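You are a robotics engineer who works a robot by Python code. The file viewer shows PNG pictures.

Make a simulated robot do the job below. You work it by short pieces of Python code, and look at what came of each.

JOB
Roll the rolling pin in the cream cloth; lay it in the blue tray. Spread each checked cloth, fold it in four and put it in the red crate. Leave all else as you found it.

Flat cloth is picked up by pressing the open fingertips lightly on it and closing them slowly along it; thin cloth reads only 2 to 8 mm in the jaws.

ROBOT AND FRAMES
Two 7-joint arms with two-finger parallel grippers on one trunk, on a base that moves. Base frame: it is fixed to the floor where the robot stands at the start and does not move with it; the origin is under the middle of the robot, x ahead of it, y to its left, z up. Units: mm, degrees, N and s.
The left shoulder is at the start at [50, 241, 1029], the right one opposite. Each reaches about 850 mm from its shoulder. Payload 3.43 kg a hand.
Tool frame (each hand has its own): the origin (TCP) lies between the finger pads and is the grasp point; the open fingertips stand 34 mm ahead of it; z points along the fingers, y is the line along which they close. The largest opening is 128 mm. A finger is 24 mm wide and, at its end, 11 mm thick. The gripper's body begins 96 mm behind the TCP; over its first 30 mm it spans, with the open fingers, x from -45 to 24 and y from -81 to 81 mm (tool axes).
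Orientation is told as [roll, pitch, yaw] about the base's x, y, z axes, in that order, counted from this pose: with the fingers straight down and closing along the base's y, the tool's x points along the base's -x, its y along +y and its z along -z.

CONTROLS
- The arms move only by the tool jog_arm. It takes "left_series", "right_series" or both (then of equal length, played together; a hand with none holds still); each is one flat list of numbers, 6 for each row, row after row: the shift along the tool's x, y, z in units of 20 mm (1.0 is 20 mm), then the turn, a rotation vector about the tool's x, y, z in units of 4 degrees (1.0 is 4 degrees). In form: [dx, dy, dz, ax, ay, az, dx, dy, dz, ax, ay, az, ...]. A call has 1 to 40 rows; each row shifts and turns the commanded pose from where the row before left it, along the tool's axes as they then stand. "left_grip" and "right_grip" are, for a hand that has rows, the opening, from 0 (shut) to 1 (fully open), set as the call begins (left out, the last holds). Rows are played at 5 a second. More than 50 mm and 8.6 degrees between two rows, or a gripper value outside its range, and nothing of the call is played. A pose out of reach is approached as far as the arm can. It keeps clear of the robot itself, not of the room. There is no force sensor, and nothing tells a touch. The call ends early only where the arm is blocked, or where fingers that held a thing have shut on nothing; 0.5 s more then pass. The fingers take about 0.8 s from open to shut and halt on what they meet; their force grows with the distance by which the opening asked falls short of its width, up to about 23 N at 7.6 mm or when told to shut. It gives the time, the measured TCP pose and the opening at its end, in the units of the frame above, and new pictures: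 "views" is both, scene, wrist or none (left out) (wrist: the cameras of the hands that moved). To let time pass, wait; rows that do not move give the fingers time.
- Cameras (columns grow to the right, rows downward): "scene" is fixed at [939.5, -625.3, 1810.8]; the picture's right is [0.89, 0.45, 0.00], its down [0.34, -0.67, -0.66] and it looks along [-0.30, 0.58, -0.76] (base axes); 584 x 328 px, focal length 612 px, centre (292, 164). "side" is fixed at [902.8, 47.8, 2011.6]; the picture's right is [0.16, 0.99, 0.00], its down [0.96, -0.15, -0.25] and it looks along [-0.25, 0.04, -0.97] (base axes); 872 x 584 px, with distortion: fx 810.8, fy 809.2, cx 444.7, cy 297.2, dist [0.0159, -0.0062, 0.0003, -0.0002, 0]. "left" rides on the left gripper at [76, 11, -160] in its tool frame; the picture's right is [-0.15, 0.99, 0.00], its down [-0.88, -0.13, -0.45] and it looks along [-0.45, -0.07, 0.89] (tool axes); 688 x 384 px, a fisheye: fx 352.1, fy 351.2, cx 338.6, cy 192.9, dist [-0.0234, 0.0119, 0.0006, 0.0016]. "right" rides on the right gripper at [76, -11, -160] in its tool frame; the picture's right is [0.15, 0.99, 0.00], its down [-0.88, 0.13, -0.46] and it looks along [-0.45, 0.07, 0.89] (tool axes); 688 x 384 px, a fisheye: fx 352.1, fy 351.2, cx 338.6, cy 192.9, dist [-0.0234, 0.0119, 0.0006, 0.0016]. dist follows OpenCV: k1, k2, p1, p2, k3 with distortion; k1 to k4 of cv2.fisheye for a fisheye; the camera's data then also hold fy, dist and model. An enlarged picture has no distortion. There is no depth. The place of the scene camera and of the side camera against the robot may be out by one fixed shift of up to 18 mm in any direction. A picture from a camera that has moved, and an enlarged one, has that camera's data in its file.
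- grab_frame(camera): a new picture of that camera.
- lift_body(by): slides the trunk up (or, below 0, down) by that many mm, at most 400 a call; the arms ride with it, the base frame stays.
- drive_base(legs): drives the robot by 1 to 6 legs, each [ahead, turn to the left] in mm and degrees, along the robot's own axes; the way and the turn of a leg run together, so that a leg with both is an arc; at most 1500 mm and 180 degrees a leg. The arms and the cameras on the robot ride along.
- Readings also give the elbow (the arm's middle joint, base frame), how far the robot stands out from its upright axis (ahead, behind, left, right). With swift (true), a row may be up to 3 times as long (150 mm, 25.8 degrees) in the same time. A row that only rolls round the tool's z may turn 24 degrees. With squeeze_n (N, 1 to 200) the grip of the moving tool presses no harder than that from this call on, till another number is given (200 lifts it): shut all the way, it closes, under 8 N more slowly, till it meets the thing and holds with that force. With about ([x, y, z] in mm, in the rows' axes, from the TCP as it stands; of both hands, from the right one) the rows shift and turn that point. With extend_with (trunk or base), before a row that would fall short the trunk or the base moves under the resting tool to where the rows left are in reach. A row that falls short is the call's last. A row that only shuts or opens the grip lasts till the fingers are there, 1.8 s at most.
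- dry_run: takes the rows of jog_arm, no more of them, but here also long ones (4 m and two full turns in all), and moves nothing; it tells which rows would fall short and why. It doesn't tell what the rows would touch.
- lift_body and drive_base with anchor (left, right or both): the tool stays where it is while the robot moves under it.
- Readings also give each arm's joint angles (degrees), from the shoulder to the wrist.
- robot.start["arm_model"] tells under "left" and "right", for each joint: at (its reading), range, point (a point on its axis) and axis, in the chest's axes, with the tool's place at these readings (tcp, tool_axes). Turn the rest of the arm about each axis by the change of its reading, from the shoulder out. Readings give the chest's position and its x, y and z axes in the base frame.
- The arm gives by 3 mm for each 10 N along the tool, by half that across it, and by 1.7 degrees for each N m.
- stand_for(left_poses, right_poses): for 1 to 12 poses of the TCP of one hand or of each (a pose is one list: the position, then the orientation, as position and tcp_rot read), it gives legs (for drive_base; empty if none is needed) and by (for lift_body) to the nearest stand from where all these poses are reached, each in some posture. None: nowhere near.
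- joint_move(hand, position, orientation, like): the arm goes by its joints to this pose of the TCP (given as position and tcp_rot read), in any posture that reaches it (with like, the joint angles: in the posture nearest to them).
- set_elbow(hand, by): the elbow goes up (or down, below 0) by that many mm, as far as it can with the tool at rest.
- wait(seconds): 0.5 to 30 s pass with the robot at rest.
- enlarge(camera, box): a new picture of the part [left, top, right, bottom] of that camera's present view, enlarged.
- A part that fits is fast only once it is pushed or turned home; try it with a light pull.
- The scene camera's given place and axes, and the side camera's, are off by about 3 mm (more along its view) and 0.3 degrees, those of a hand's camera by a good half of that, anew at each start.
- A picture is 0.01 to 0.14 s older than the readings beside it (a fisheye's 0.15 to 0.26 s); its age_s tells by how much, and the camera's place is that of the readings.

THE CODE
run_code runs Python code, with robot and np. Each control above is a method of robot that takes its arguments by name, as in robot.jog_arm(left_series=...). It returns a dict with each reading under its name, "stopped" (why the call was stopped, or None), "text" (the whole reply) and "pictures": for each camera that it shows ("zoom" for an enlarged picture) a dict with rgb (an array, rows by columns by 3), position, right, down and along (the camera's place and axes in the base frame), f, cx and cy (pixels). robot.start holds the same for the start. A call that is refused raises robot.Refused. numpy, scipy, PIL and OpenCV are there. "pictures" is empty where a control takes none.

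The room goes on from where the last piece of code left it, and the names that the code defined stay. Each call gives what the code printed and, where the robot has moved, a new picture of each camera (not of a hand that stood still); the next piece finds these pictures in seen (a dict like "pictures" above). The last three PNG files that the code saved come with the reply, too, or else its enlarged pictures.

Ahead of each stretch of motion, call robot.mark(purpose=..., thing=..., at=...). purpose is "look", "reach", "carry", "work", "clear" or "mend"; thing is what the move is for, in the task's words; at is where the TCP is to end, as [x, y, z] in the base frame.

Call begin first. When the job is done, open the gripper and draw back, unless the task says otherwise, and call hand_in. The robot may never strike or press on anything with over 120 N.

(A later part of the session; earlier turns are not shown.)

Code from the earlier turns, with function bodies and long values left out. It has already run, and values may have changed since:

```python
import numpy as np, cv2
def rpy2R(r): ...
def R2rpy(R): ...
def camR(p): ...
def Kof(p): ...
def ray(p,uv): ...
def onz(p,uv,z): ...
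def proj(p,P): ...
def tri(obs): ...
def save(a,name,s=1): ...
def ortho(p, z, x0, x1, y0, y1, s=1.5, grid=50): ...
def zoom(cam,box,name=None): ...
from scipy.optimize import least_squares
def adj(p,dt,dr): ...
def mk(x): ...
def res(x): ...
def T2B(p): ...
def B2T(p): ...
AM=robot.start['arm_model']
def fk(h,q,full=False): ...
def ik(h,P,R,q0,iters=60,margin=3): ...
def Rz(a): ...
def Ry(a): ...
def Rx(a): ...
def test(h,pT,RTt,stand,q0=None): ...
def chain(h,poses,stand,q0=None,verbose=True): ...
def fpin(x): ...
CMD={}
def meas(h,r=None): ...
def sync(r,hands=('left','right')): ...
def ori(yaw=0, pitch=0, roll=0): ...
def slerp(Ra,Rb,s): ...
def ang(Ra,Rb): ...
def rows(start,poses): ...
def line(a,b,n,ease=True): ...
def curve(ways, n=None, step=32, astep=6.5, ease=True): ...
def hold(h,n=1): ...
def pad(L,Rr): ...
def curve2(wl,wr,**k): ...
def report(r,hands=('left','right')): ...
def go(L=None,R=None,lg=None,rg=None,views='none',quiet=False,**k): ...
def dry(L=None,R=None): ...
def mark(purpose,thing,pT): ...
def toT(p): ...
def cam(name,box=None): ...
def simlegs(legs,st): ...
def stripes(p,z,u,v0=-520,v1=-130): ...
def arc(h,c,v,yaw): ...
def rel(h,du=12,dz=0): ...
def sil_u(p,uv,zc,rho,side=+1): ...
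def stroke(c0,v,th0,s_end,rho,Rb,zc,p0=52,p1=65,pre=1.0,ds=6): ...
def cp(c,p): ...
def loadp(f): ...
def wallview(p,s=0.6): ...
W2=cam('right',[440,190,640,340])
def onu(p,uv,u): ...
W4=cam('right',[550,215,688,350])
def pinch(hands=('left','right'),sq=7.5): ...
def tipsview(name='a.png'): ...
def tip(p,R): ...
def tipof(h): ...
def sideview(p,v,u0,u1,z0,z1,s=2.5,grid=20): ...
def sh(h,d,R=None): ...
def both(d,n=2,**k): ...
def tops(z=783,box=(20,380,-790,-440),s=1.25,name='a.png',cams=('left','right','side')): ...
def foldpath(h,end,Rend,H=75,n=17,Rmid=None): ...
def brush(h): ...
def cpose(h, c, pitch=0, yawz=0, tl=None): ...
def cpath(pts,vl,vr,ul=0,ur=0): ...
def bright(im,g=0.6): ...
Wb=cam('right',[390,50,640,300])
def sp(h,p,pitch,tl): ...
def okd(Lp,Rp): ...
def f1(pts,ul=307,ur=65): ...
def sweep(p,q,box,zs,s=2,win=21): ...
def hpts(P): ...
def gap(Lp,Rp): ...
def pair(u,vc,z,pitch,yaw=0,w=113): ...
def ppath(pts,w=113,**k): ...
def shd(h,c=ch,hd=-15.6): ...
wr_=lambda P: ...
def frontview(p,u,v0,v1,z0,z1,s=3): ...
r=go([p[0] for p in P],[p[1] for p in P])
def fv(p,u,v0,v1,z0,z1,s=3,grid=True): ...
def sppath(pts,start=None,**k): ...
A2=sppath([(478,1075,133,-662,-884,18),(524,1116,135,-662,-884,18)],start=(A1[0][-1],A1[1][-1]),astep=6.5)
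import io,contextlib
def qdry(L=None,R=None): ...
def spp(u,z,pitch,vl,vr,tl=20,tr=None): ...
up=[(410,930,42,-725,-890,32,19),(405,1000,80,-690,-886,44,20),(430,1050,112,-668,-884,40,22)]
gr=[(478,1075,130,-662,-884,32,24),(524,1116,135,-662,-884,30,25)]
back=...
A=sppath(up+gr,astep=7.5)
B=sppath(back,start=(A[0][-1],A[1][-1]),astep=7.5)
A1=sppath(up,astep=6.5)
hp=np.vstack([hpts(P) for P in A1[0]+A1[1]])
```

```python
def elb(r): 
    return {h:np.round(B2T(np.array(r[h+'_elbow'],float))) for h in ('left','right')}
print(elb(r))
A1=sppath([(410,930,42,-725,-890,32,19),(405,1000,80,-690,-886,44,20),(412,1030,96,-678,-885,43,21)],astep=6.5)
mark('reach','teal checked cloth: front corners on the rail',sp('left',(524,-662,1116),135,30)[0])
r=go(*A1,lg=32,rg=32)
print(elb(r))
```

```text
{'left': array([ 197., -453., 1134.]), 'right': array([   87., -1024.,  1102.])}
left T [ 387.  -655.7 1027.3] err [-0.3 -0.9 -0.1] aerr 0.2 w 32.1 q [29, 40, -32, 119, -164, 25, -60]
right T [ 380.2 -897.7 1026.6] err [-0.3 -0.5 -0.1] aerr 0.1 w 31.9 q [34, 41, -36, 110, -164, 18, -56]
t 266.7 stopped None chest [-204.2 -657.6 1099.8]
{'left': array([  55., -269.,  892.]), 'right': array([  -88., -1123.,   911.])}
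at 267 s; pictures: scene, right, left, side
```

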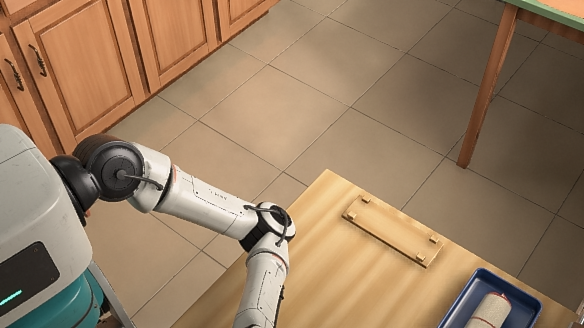

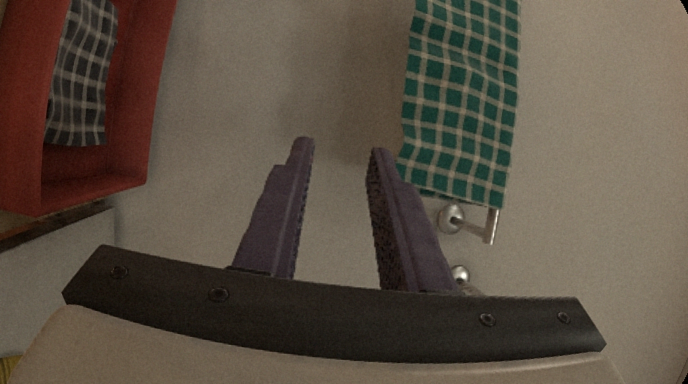

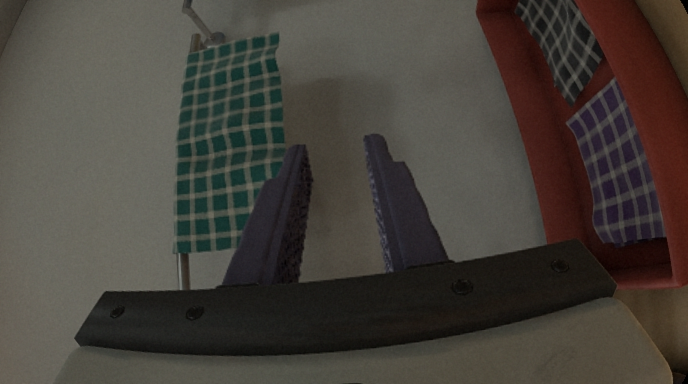

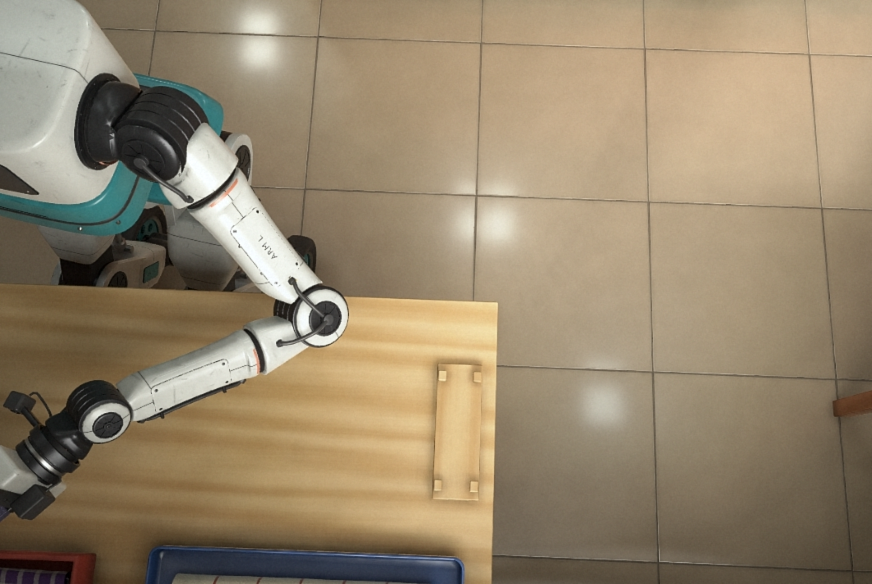

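```python
from scipy.spatial.transform import Rotation as Rot
def chest_T(r):
    p=B2T(np.array(r['chest position'],float)); A=np.array(r['chest axes'],float)
    A=np.array([B2T(np.array(r['chest position'],float)+a)-p for a in A]).T
    return p,A
CH=chest_T(r); print(CH)
def FK(h,q,CH=None):
    CH=CH or globals()['CH']
    m=AM[h]; R=np.eye(3); t=np.zeros(3); pts=[]
    for i in range(7):
        a=np.array(m['axis'][i],float); a/=np.linalg.norm(a); p=np.array(m['point'][i],float)
        pts.append(R@p+t)
        Ri=Rot.from_rotvec(a*np.radians(q[i]-m['at'][i])).as_matrix()
        t=t+R@(p-Ri@p); R=R@Ri
    P=R@np.array(m['tcp'])+t; Q=R@np.array(m['tool_axes']).T
    return CH[0]+CH[1]@P,CH[1]@Q,np.array([CH[0]+CH[1]@x for x in pts])
for h in ('left','right'):
    P,Q,pts=FK(h,r[h+'_joint angles']); print(P.round(1),CMD[h][0].round(1),ang(Q,CMD[h][1]) if True else 0,pts[3].round())
def IK(h,pose,q0,ez=None,w=0.02,lim=True,CH=None):
    rg=np.array(AM[h]['range'],float)
    def f(q):
        P,Q,pts=FK(h,q,CH)
        e=np.r_[P-pose[0],np.degrees(Rot.from_matrix(Q@pose[1].T).as_rotvec())*4,(q-q0)*w]
        return e if ez is None else np.r_[e,(pts[3][2]-ez)*0.3]
    q0=np.array(q0,float)
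    b=(rg[:,0],rg[:,1]) if lim else (-np.inf,np.inf)
    o=least_squares(f,np.clip(q0,rg[:,0]+.01,rg[:,1]-.01) if lim else q0,bounds=b)
    return o.x,np.abs(o.fun[:6]).max(),FK(h,o.x,CH)[2][3]
path=[(412,1030,96,-678,-885,43,21),(430,1050,112,-668,-884,40,22)]+gr+back
for hi,h in enumerate(('left','right')):
    print(h,'as is')
    q=np.array(r[h+'_joint angles'])
    for p in path[:4]:
        q,e,el=IK(h,spp(*p)[hi],q); print(p[:3],q.round(),round(e,1),el.round())
    print(h,'no limits, elbow at 1000')
    q=np.array(r[h+'_joint angles'])
    for p in path:
        q,e,el=IK(h,spp(*p)[hi],q,ez=1000 if p[2]>60 else 1120,lim=False); print(p[:3],q.round(),round(e,1),el.round())
```

```text
(array([-204.2, -657.6, 1099.8]), array([[ 1. ,  0.2,  0. ],
       [-0.2,  1. , -0. ],
       [ 0. ,  0. ,  1. ]]))
[ 387.6 -655.2 1027.6] [ 387.3 -654.8 1027.4] 0.24468417523682104 [  55. -268.  893.]
[ 380.4 -897.6 1025.9] [ 380.4 -897.2 1026.7] 0.10243884720402065 [  -88. -1123.   910.]
left as is
(412, 1030, 96) [  29.   40.  -32.  119. -164.   25.  -60.] 0.0 [  55. -267.  894.]
(430, 1050, 112) [  23.   31.  -25.  111. -164.    9.  -81.] 0.0 [  37. -303.  858.]
(478, 1075, 130) [  28.   20.  -24.   91. -164.  -15.  -98.] 0.0 [  59. -361.  849.]
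(524, 1116, 135) [  40.   18.  -27.   77. -164.  -22.  -98.] 0.0 [ 105. -381.  882.]
left no limits, elbow at 1000
(412, 1030, 96) [  56.   55.  -68.  119. -203.   27.   -2.] 0.0 [  94. -219. 1000.]
(430, 1050, 112) [  59.   54.  -76.  111. -242.   32.   24.] 0.0 [ 103. -227. 1000.]
(478, 1075, 130) [  65.   43.  -86.   91. -266.   50.   39.] 0.0 [ 140. -276. 1000.]
(524, 1116, 135) [  67.   36.  -80.   77. -275.   47.   48.] 0.0 [ 157. -309. 1000.]
(450, 1125, 112) [  59.   52.  -61.  112. -216.   25.    0.] 0.0 [ 110. -235. 1000.]
(370, 1135, 80) [  57.   50.  -35.  129. -135.   52.  -47.] 0.0 [ 110. -235. 1000.]
(295, 1125, 45) [  92.   49.  -52.  125. -102.   80.  -19.] 0.0 [ 141. -248. 1120.]
(320, 1068, 18) [ 92.  38. -55. 101. -90.  93. -21.] 0.0 [ 172. -302. 1120.]
right as is
(412, 1030, 96) [  35.   41.  -36.  110. -164.   19.  -56.] 0.0 [  -87. -1123.   910.]
(430, 1050, 112) [  31.   31.  -32.   98. -164.   -3.  -71.] 0.0 [  -76. -1082.   878.]
(478, 1075, 130) [  45.   22.  -39.   68. -164.  -34.  -77.] 0.0 [   -6. -1048.   903.]
(524, 1116, 135) [  59.   15.  -45.   45. -164.  -47.  -74.] 0.0 [   51. -1018.   956.]
right no limits, elbow at 1000
(412, 1030, 96) [  58.   54.  -68.  110. -209.   21.    7.] 0.0 [  -73. -1170.  1000.]
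(430, 1050, 112) [  62.   48.  -79.   98. -262.   31.   52.] 0.0 [  -46. -1155.  1000.]
(478, 1075, 130) [  68.   33.  -87.   68. -289.   51.   77.] 0.0 [   20. -1100.  1000.]
(524, 1116, 135) [  70.   21.  -77.   44. -307.   53.   93.] 0.0 [   59. -1044.  1000.]
(450, 1125, 112) [  62.   46.  -65.   98. -246.   18.   36.] 0.1 [  -34. -1147.  1000.]
(370, 1135, 80) [  59.   47.  -35.  121. -133.   55.  -56.] 0.0 [  -44. -1154.  1000.]
(295, 1125, 45) [ 92.  49. -51. 110. -94.  83. -48.] 0.0 [  -30. -1164.  1120.]
(320, 1068, 18) [ 92.  32. -52.  80. -88. 102. -55.] 0.0 [   38. -1103.  1120.]
at 267 s; pictures: none, as the robot has not moved
```

```python
TL1=cam('left',[170,20,330,260]); TR1=cam('right',[380,0,540,240])
TL1z=cam('left',[235,15,305,85]); TR1z=cam('right',[385,140,455,210])
save(np.hstack([bright(TL1['rgb']),bright(TR1['rgb'])]),'a.png')
save(np.hstack([bright(TL1z['rgb']),bright(TR1z['rgb'])]),'b.png')
save(np.vstack([fv(TL1,520,-930,-610,1070,1250,4),fv(TR1,520,-930,-610,1070,1250,4)]),'c.png')
print(TL1['position'],TR1['position'])
```

```text
[ 220.6 -603.3  997.5] [ 205.9 -883.7  997. ]
at 267 s; pictures: a.png, b.png, c.png
```

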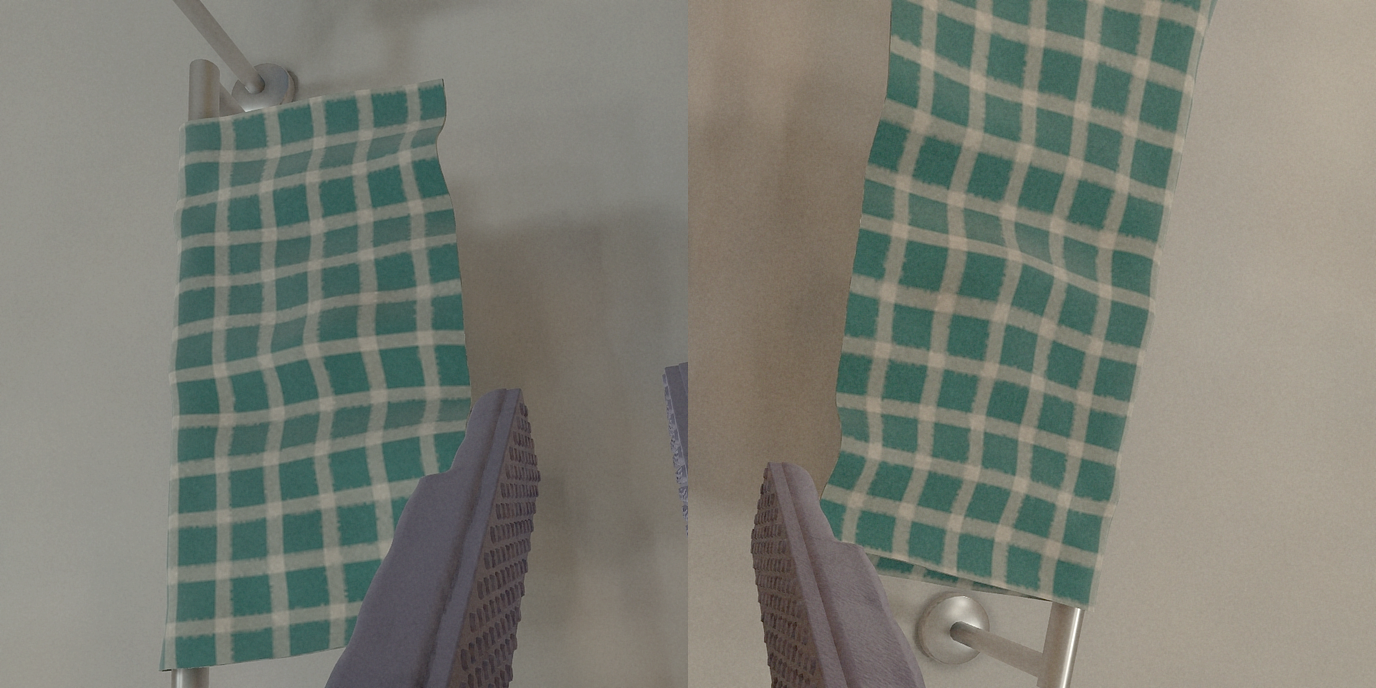

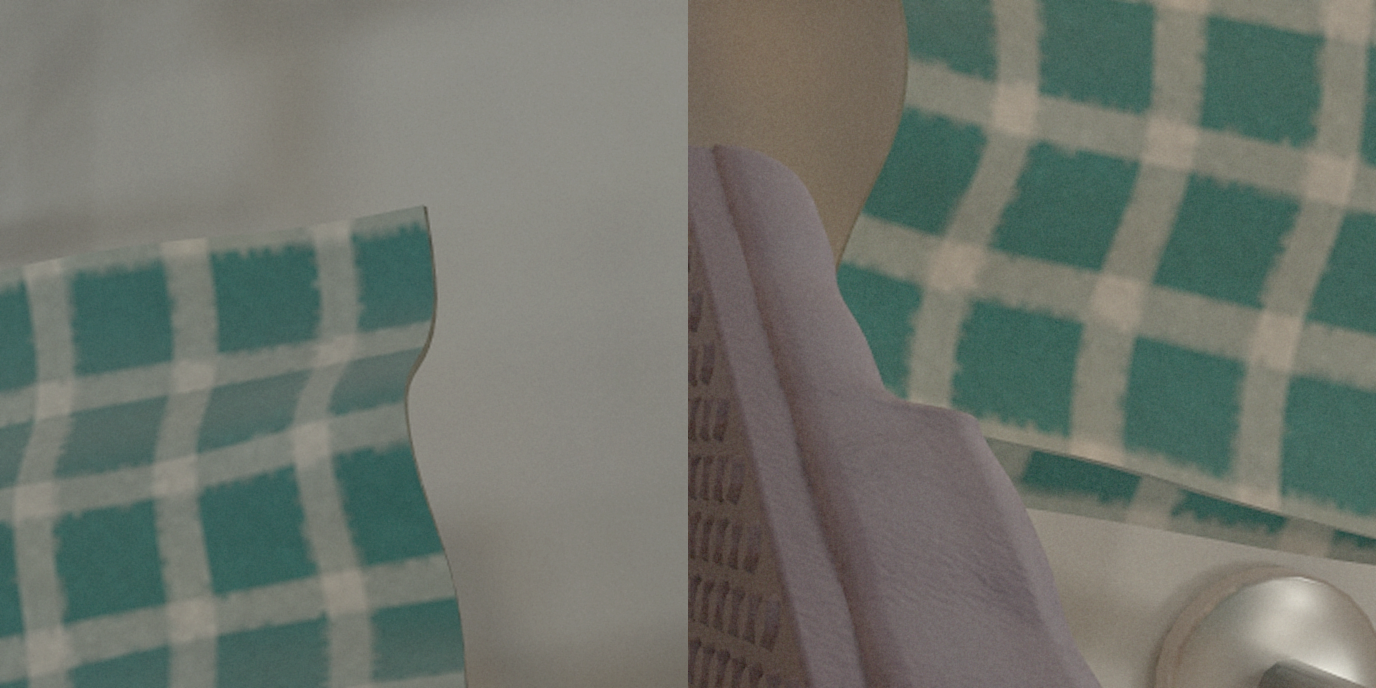

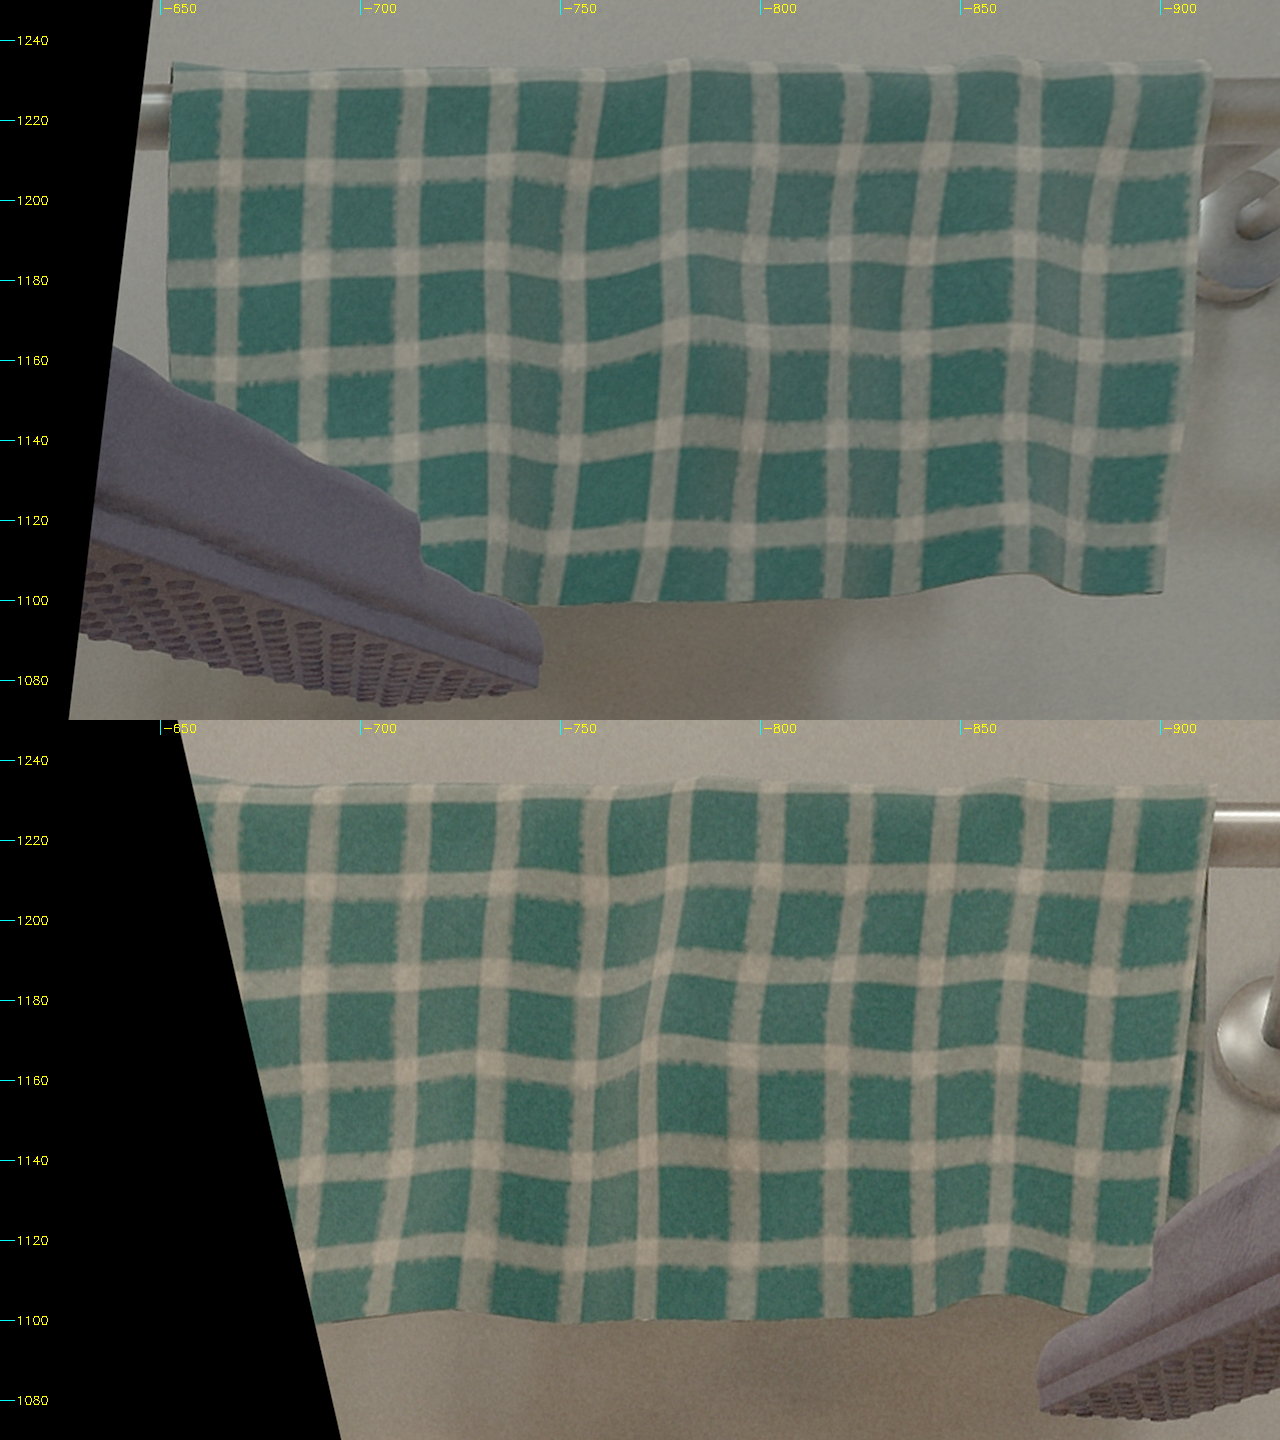

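```python
print('left corner',tri([(W4,(104,164)),(Wb,(79,409))]))
def P_(p,u,v,z): return tuple(proj(p,np.array([[u,v,z]],float))[0])
# stripe crossings read off the flattened views
def x2(pa,xa,ya,pb,xb,yb): return tri([(pa,P_(pa,520,-610-xa/4,1250-ya/4)),(pb,P_(pb,520,-610-xb/4,1250-(yb-720)/4))])
print(x2(TL1,1080,531,TR1,1082,1253)); print(x2(TL1,1015,515,TR1,997,1237)); print(x2(TL1,1168,531,TR1,1152,1257))
print(x2(TL1,313,451,TR1,312,1172)); print(x2(TL1,406,441,TR1,398,1163)); print(x2(TL1,497,525,TR1,480,1247))
print('brown corners',tri([(W4,(216,192)),(Wb,(826-688,357))]),tri([(W2,(1194-688,258)),(Wb,(1041-688,123))]),'back',tri([(W4,(178,205)),(Wb,(834-688,380))]))
for dz in (0,60,100,125):
    C2=(CH[0]+[0,0,dz],CH[1])
    for hi,h in enumerate(('left','right')):
        q=np.array(r[h+'_joint angles']); out=[]
        for p in [(412,1030+dz*0.4,96,-678,-885,43,21),(440,1070,112,-668,-884,42,22),(482,1080,130,-662,-884,38,24),(524,1116,138,-662,-884,36,25)]:
            q,e,el=IK(h,spp(*p)[hi],q,CH=C2); out.append((int(el[0]),int(el[2]),int(q[4]),int(q[5]),round(e,1)))
        print(dz,h,out)
```

```text
left corner (array([ 521.5, -644.7, 1097.3]), [3.0, 3.0])
(array([ 520.6, -880.5, 1117.2]), [0.2, 0.2])
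(array([ 515.3, -859.6, 1119.1]), [0.2, 0.2])
(array([ 516. , -897.8, 1115. ]), [0.7, 0.7])
(array([ 519.7, -688.2, 1137. ]), [0.1, 0.1])
(array([ 517.8, -710.7, 1138.5]), [0.2, 0.2])
(array([ 515.4, -732.2, 1116.7]), [0.2, 0.2])
brown corners (array([ 528.4, -580.5, 1102.4]), [2.8, 2.8]) (array([ 536.1, -327.4, 1102.1]), [2.6, 2.6]) back (array([ 536.7, -590.4, 1117.5]), [3.1, 3.1])
0 left [(55, 893, -163, 25, np.float64(0.0)), (60, 884, -163, 9, np.float64(0.0)), (79, 877, -163, -16, np.float64(0.0)), (121, 907, -163, -28, np.float64(0.0))]
0 right [(-87, 909, -163, 18, np.float64(0.0)), (-61, 888, -163, 0, np.float64(0.0)), (-2, 906, -163, -34, np.float64(0.0)), (61, 963, -163, -53, np.float64(0.0))]
60 left [(35, 933, -163, 20, np.float64(0.0)), (36, 923, -163, 0, np.float64(0.0)), (67, 924, -163, -25, np.float64(0.0)), (112, 954, -163, -37, np.float64(0.0))]
60 right [(-99, 948, -163, 14, np.float64(0.0)), (-76, 929, -163, -9, np.float64(0.0)), (-3, 956, -163, -43, np.float64(0.0)), (78, 1034, -163, -69, np.float64(0.1))]
100 left [(22, 962, -163, 16, np.float64(0.0)), (24, 953, -163, -5, np.float64(0.0)), (62, 958, -163, -32, np.float64(0.0)), (109, 988, -163, -44, np.float64(0.0))]
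100 right [(-107, 977, -163, 11, np.float64(0.0)), (-81, 960, -163, -15, np.float64(0.0)), (1, 992, -163, -51, np.float64(0.0)), (78, 1068, -163, -73, np.float64(6.7))]
125 left [(16, 982, -163, 14, np.float64(0.0)), (19, 973, -163, -9, np.float64(0.0)), (61, 980, -163, -36, np.float64(0.0)), (109, 1011, -163, -48, np.float64(0.0))]
125 right [(-111, 996, -163, 9, np.float64(0.0)), (-83, 981, -163, -19, np.float64(0.0)), (8, 1018, -163, -56, np.float64(0.0)), (73, 1084, -163, -73, np.float64(11.5))]
at 267 s; pictures: none, as the robot has not moved
```

```python
r=robot.lift_body(by=50); sync(r); report(r); CH=chest_T(r); print(elb(r))
TLt=np.array([524,-659,1115.]); TRt=np.array([520,-886,1118.])
GL=sp('left',TLt,138,36); GR=sp('right',TRt,138,25)
preL=(GL[0]-GL[1][:,2]*50,GL[1]); preR=(GR[0]-GR[1][:,2]*50,GR[1])
m=spp(445,1076,116,-658,-892,41,23)
A=curve2([CMD['left'],m[0],preL],[CMD['right'],m[1],preR],astep=6)
back=[(450,1125,114,-662,-884,40,23),(370,1135,80,-662,-884,44,20),(295,1125,45,-662,-884,36,20),(320,1068,18,-662,-884,28,22)]
B=sppath(back,start=(GL,GR),astep=7.5)
print(len(A[0]),qdry(A[0]+[GL]+B[0],A[1]+[GR]+B[1]))
for hi,h in enumerate(('left','right')):
    q=np.array(r[h+'_joint angles']); out=[]
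    for P in A[hi]+[(GL,GR)[hi]]:
        q,e,el=IK(h,P,q); out.append(int(el[2]))
    print(h,out)
```

```text
left T [ 386.8 -656.2 1076.8] err [0. 0. 0.] aerr 0.0 w 32.1 q [29, 40, -33, 119, -165, 25, -59]
right T [ 380.7 -897.4 1075.9] err [0. 0. 0.] aerr 0.0 w 31.9 q [34, 41, -36, 110, -164, 18, -56]
t 267.9 stopped None chest [-204.  -657.5 1149.6]
{'left': array([  56., -267.,  943.]), 'right': array([  -88., -1122.,   960.])}
8 every row is in reach
left [928, 919, 914, 913, 913, 916, 921, 927, 945]
right [945, 934, 929, 929, 934, 944, 959, 977, 1008]
at 268 s; pictures: scene, right, left, side
```

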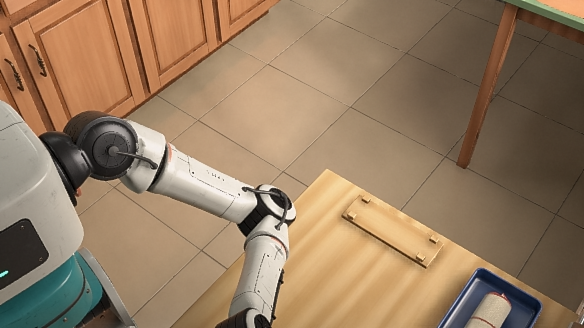

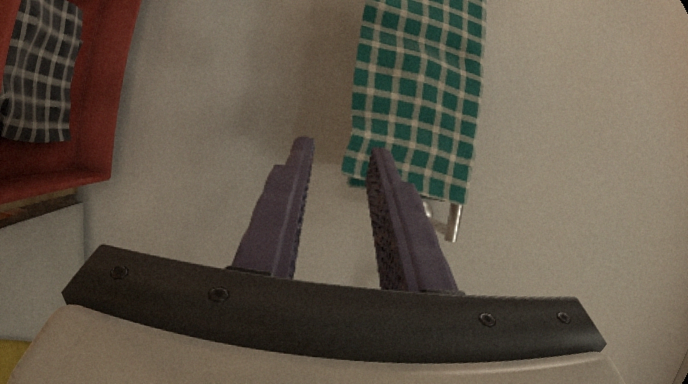

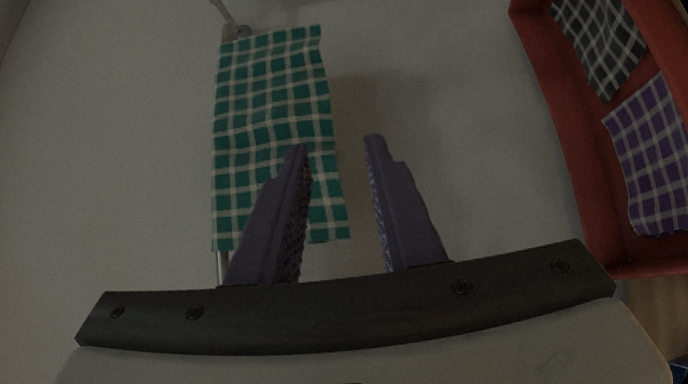

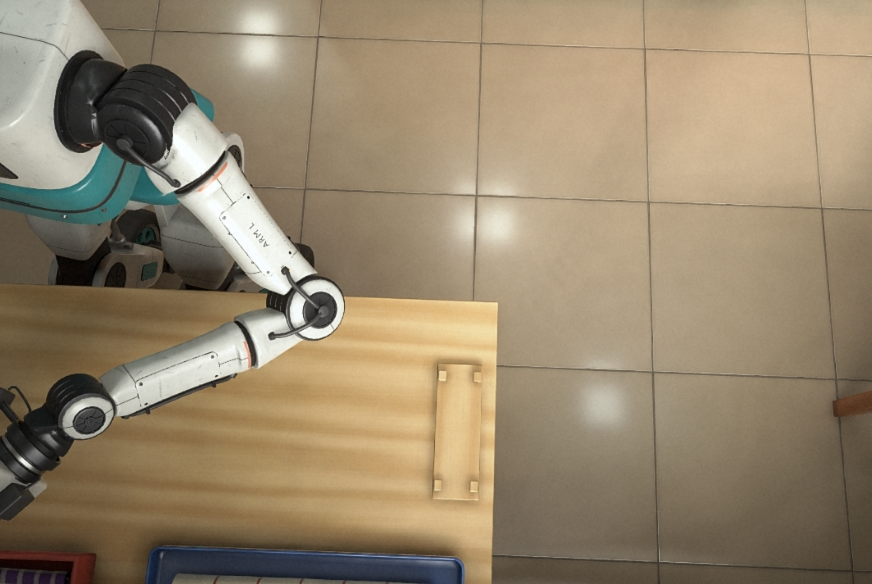

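```python
TL2=cam('left',[300,190,380,270]); TR2=cam('right',[310,130,390,210]); TL2r=cam('left',[280,0,360,80])
mark('reach','teal checked cloth: front corners on the rail',GL[0])
r=go(*A); print(elb(r))
TL3=cam('left',[270,90,410,230]); TR3=cam('right',[270,90,410,230])
save(np.hstack([bright(TL2['rgb']),bright(TR2['rgb'])]),'a.png')
save(np.hstack([bright(TL3['rgb']),bright(TR3['rgb'])]),'b.png')
```

```text
left T [ 478.5 -607.9 1065.5] err [-0.   1.7  1. ] aerr 0.3 w 32.1 q [37, 30, -39, 73, -156, -39, -98]
right T [ 468.6 -921.3 1062.3] err [-0.4  0.2  0.9] aerr 0.1 w 31.9 q [55, 17, -55, 37, -154, -63, -81]
t 270.7 stopped None chest [-204.2 -657.5 1150.1]
{'left': array([  90., -320.,  939.]), 'right': array([   37., -1023.,   987.])}
at 271 s; pictures: scene, right, left, side, a.png, b.png
```

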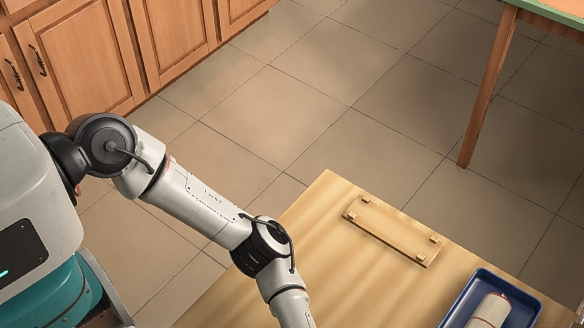

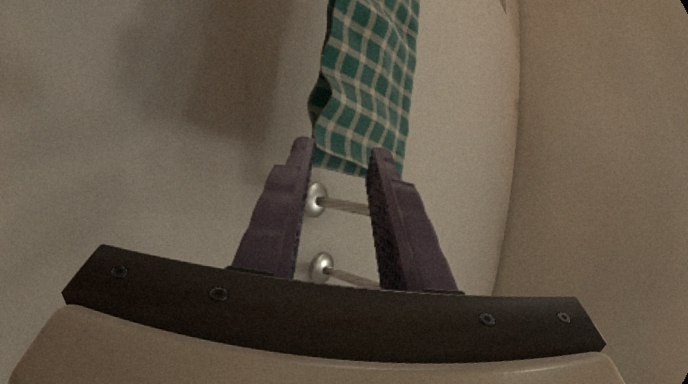

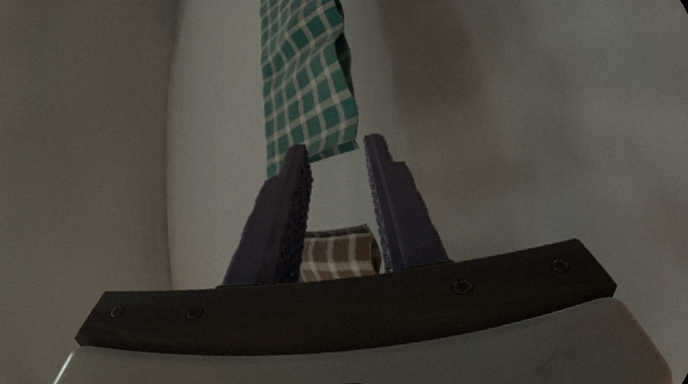

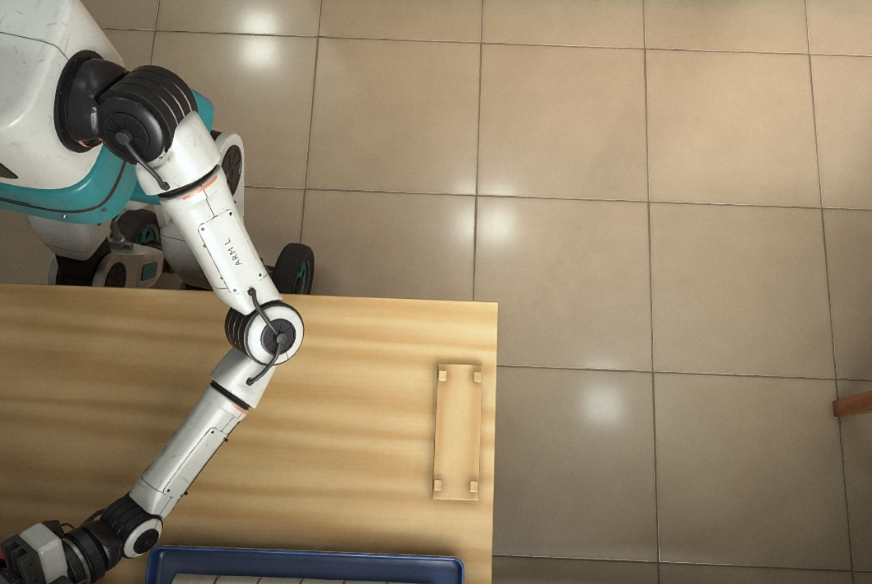

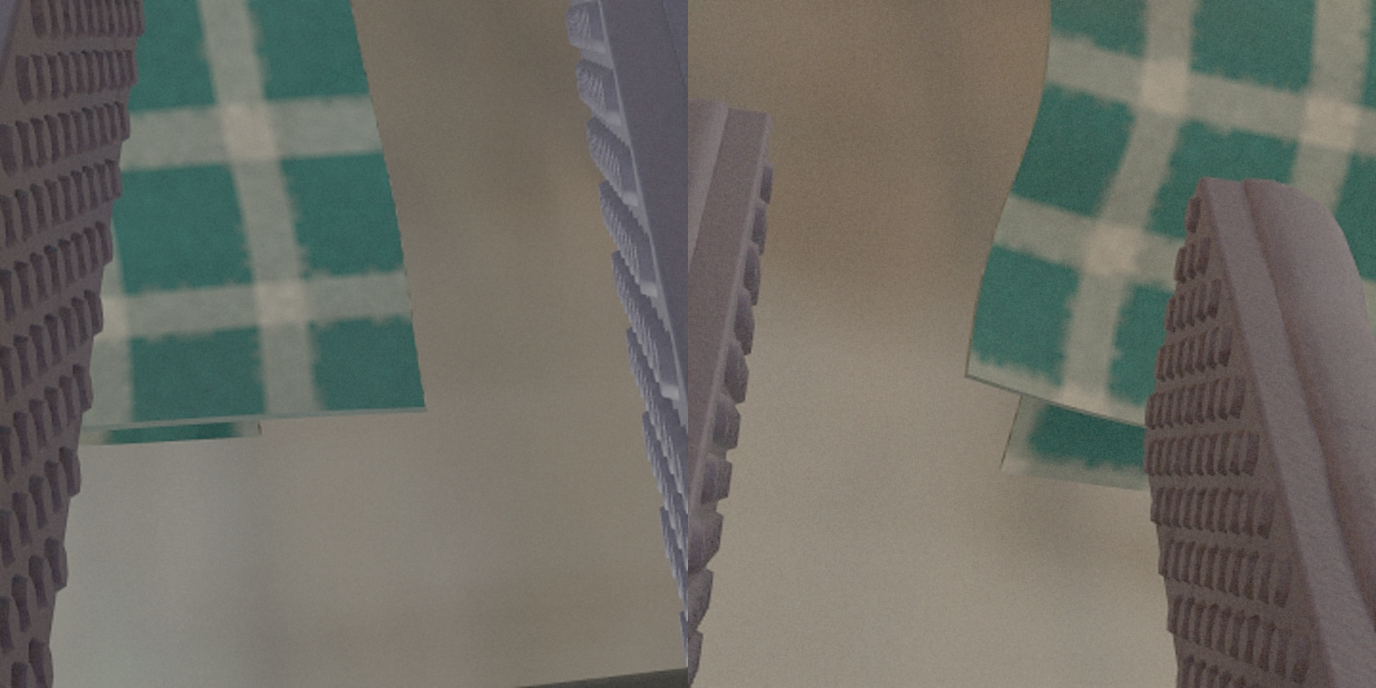

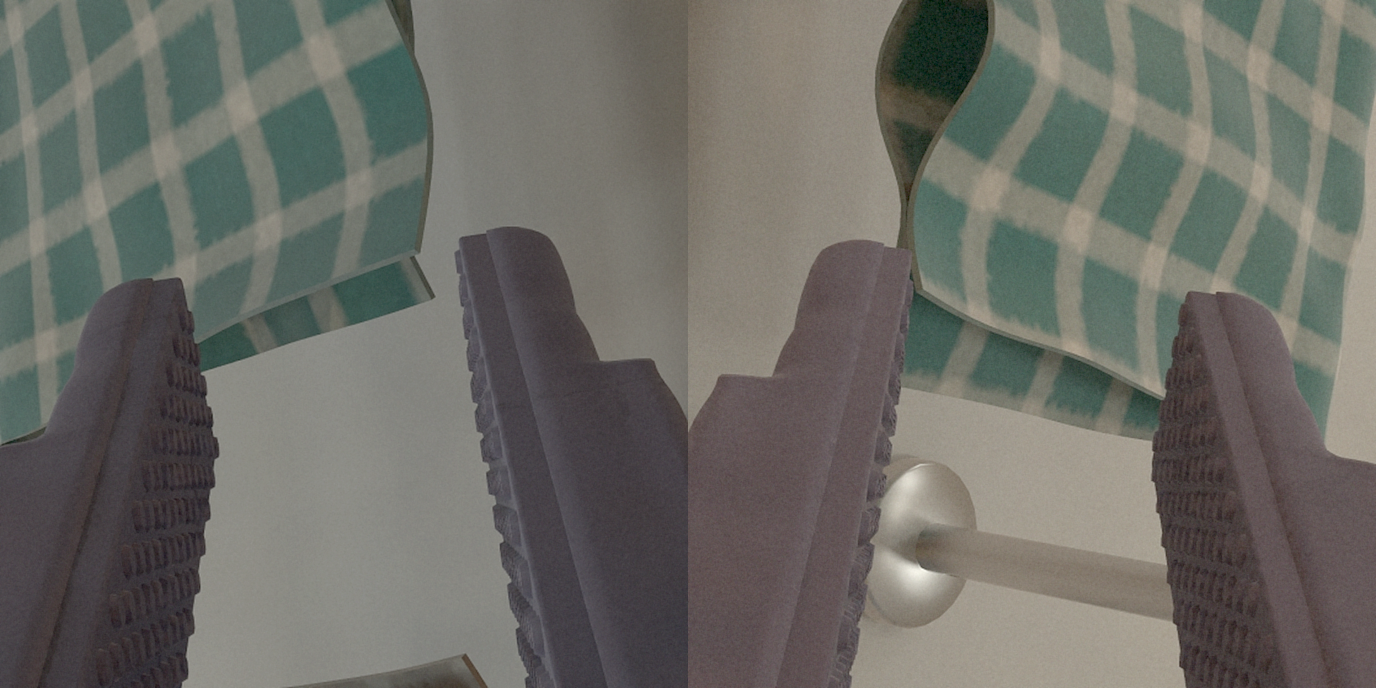

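```python
FLc,e1=tri([(TL2,(427,410)),(TL3,(418,252))]); BLc,e2=tri([(TL2,(262,434)),(TL3,(435,298))])
FRc,e3=tri([(TR2,(965-688,376)),(TR3,(917-688,292))]); print(FLc,e1,BLc,e2,FRc,e3)
print(tri([(TR2,(965-688,376)),(TR3,(917-688,292)),(TL1z,(427,206))]))
# back right corner: only its ray is known
for u in (528,533,538,543): print(onu(TR2,np.array([[1002-688,470.]]),u).round(1))
print(tri([(TR2,(1112-688,252)),(TR3,(987-688,192))]),tri([(TL2,(280,305)),(TL3,(357,187))]))
print('back right stripe',tri([(TR1z,(1152-688,530)),(TR3,(1035-688,412))]))
for h,G,F,Bc in (('left',GL,FLc,BLc),('right',GR,FRc,np.array([536,-909,1109.]))):
    T=G[0]+34*G[1][:,2]; print(h,'front',((F-T)@G[1]).round(1),'back',((Bc-T)@G[1]).round(1), G[1][:,1].round(2))
```

```text
[ 520.9 -647.1 1094. ] [0.4, 0.4] [ 547.  -650.8 1120. ] [0.4, 0.4] [ 523.7 -898.1 1101.2] [0.1, 0.1]
(array([ 520.6, -898.6, 1100.4]), [0.7, 1.8, 1.8])
[[ 528.  -909.6 1108.4]]
[[ 533.  -910.  1109.4]]
[[ 538.  -910.5 1110.4]]
[[ 543.  -910.9 1111.3]]
(array([ 527.9, -880. , 1118.5]), [0.2, 0.2]) (array([ 526.1, -663.5, 1111.4]), [0.1, 0.1])
back right stripe (array([ 547. , -912.1, 1162.3]), [0.8, 0.8])
left front [  0.8  11.8 -21.3] back [-17.9  13.8  10.6] [ 0.7  0.  -0.7]
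right front [ -6.8 -14.  -14.1] back [-22.5 -17.9  -6.1] [-0.7  0.   0.7]
at 271 s; pictures: none, as the robot has not moved
```

```python
RL_,RR_=GL[1],GR[1]
EL=np.array([524,-653,1095.]); ER=np.array([524,-892,1101.])
eL=np.array([0,1.5,1.0]); eR=np.array([-0.4,0.2,0.9])
GL=tip(np.array([526,-661,1113.])-eL,RL_); GR=tip(np.array([522,-885,1120.])-eR,RR_)
Lp=[tip(EL+RL_[:,2]*d-eL,RL_) for d in (-24,-14,-4,6)]+[tip((EL+RL_[:,2]*6+np.array([526,-661,1113.]))/2-eL,RL_),GL]
Rp=[tip(ER+RR_[:,2]*d-eR,RR_) for d in (-26,-15,-4,6)]+[tip((ER+RR_[:,2]*6+np.array([522,-885,1120.]))/2-eR,RR_),GR]
print(tipof('left'),Lp[0][0]+34*RL_[:,2],tipof('right'),Rp[0][0]+34*RR_[:,2])
if okd(Lp,Rp):
    r=go(Lp,Rp,lg=26,rg=26); print(elb(r))
    TL4=cam('left',[270,90,410,230]); TR4=cam('right',[270,90,410,230])
    save(np.hstack([bright(TL4['rgb']),bright(TR4['rgb'])]),'b.png')
```

```text
[ 496.9 -629.6 1084.9] [ 511.  -640.4 1079.6] [ 489.7 -907.1 1084.3] [ 508.6 -903.2 1082.6]
right hand would fall short: row 4 (row 4: the arm is stretched; short by 11.0 mm and 0.0 degrees; another posture of the arm reaches the last pose; with extend_with the robot looks for a place from which the rows are in reach)
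at 271 s; pictures: scene, side
```

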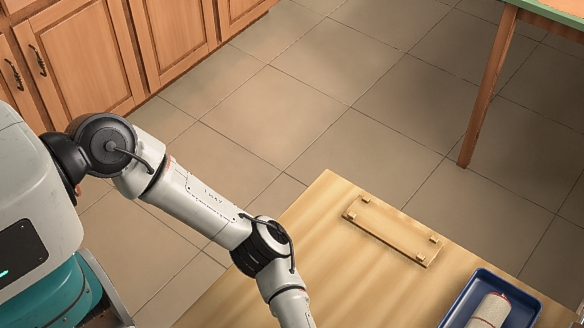

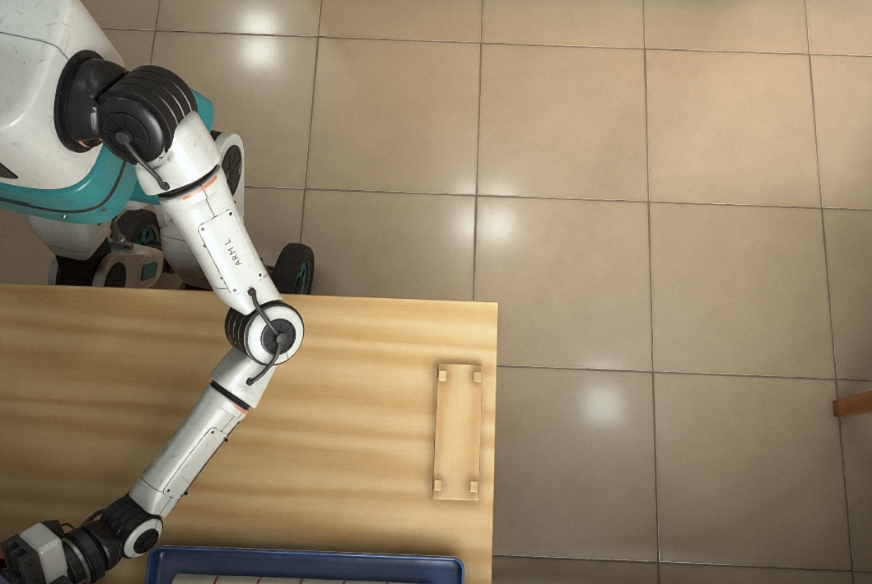

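```python
RR0=RR_; RR_=sp('right',(0,0,0),133,22)[1]
TRt=np.array([523,-885,1120.])
GR=tip(TRt-eR,RR_)
Rp=[tip(ER+RR_[:,2]*d-eR,slerp(RR0,RR_,f)) for d,f in ((-26,.5),(-15,1),(-4,1),(6,1))]+[tip((ER+RR_[:,2]*6+TRt)/2-eR,RR_),GR]
if okd(Lp,Rp):
    r=go(Lp,Rp,lg=26,rg=26); print(elb(r))
    TL4=cam('left',[270,90,410,230]); TR4=cam('right',[270,90,410,230])
    save(np.hstack([bright(TL4['rgb']),bright(TR4['rgb'])]),'b.png')
```

```text
every row is in reach
left T [ 507.5 -640.8 1092.6] err [-0.1  1.7  1. ] aerr 0.3 w 26.2 q [48, 28, -51, 66, -143, -40, -105]
right T [ 499.9 -897.2 1098.8] err [-0.4  0.7  1.2] aerr 0.3 w 25.9 q [60, 18, -63, 44, -138, -51, -87]
t 272.3 stopped None chest [-204.3 -657.4 1149.8]
{'left': array([ 128., -338.,  974.]), 'right': array([   47., -1028.,  1008.])}
at 273 s; pictures: scene, right, left, side, b.png
```

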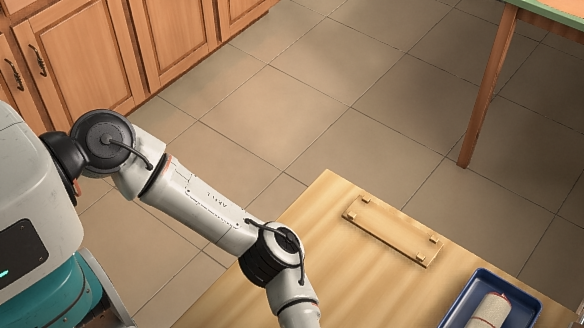

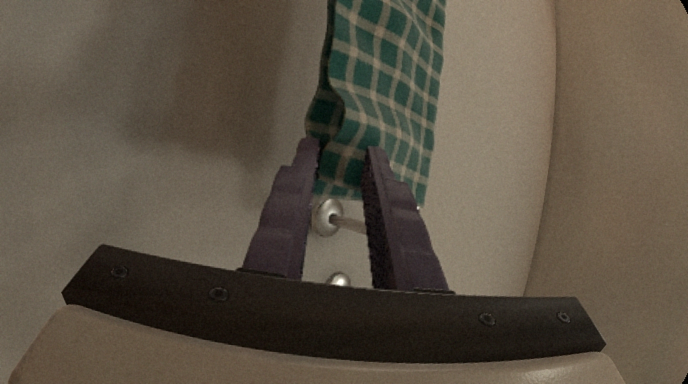

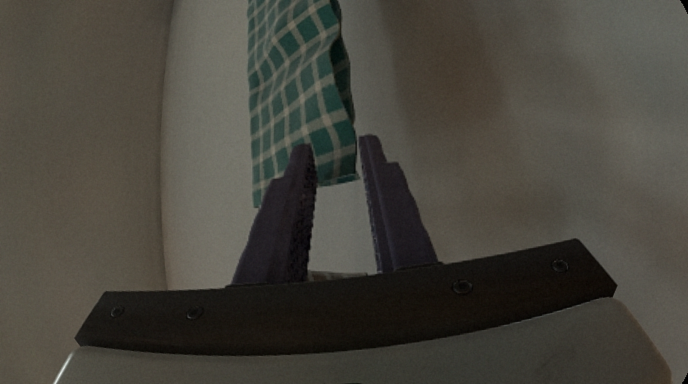

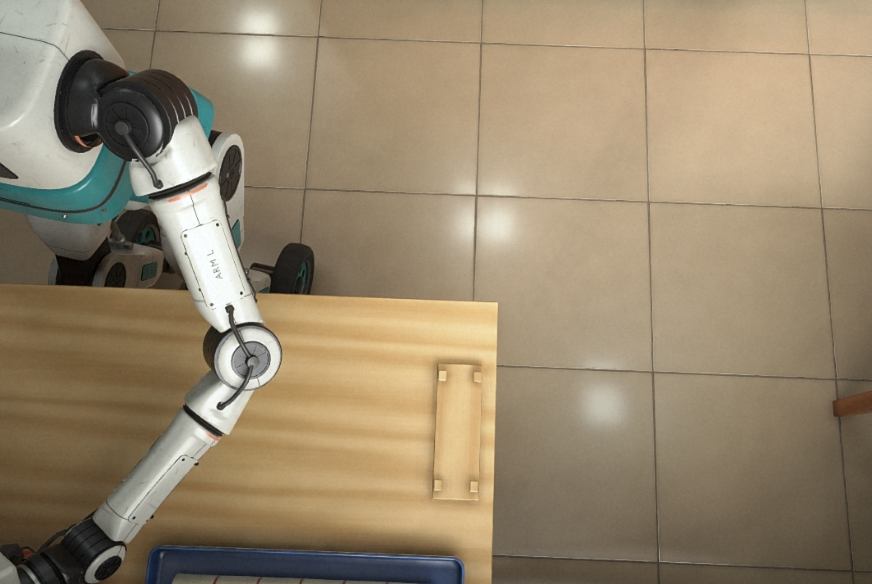

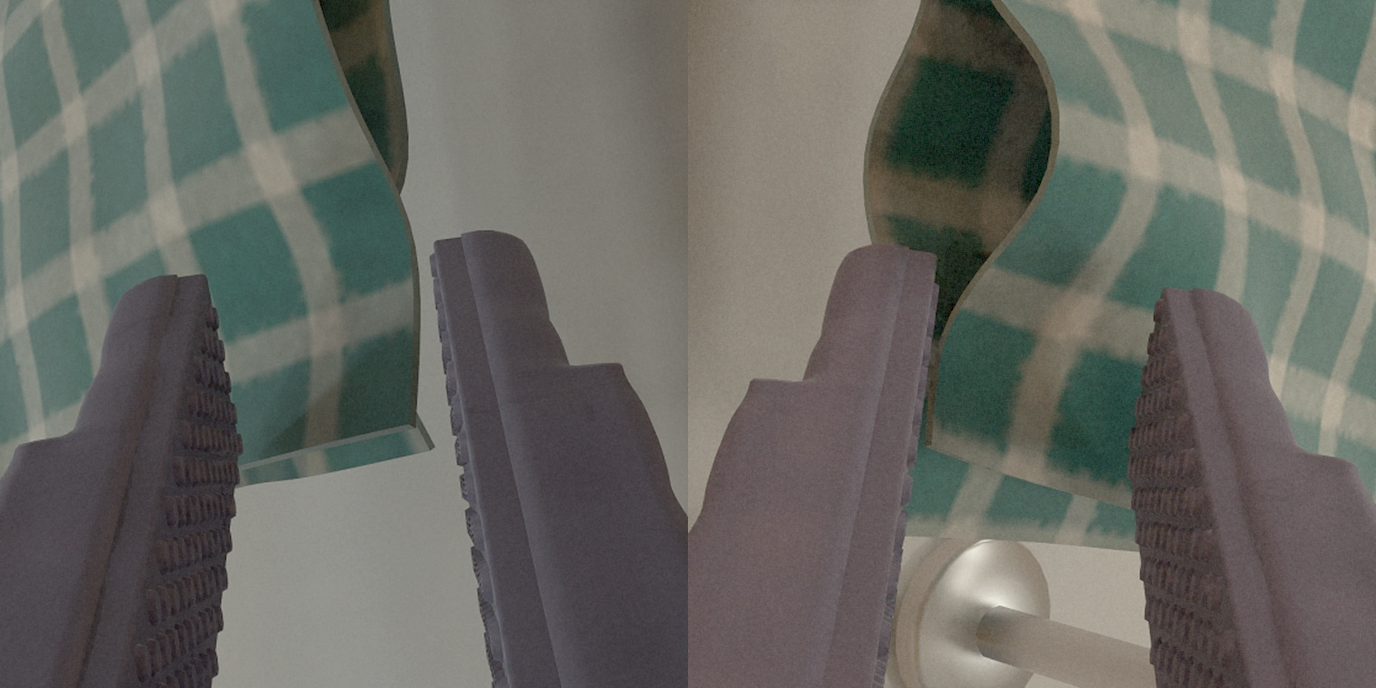

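```python
r=go(hold('left'),hold('right'),lg=0,rg=0,squeeze_n=7.5)
TL5=cam('left',[270,90,410,230]); TR5=cam('right',[270,90,410,230])
save(np.hstack([bright(TL5['rgb']),bright(TR5['rgb'])]),'b.png')
```

```text
left T [ 507.8 -641.  1092.3] err [0.3 1.5 0.7] aerr 0.3 w 1.9 q [49, 28, -51, 66, -143, -40, -105]
right T [ 500.  -897.8 1098.5] err [-0.3  0.1  0.9] aerr 0.2 w 1.9 q [60, 18, -63, 44, -138, -51, -87]
t 274.9 stopped None chest [-204.2 -657.5 1149.8]
at 275 s; pictures: scene, right, left, side, b.png
```

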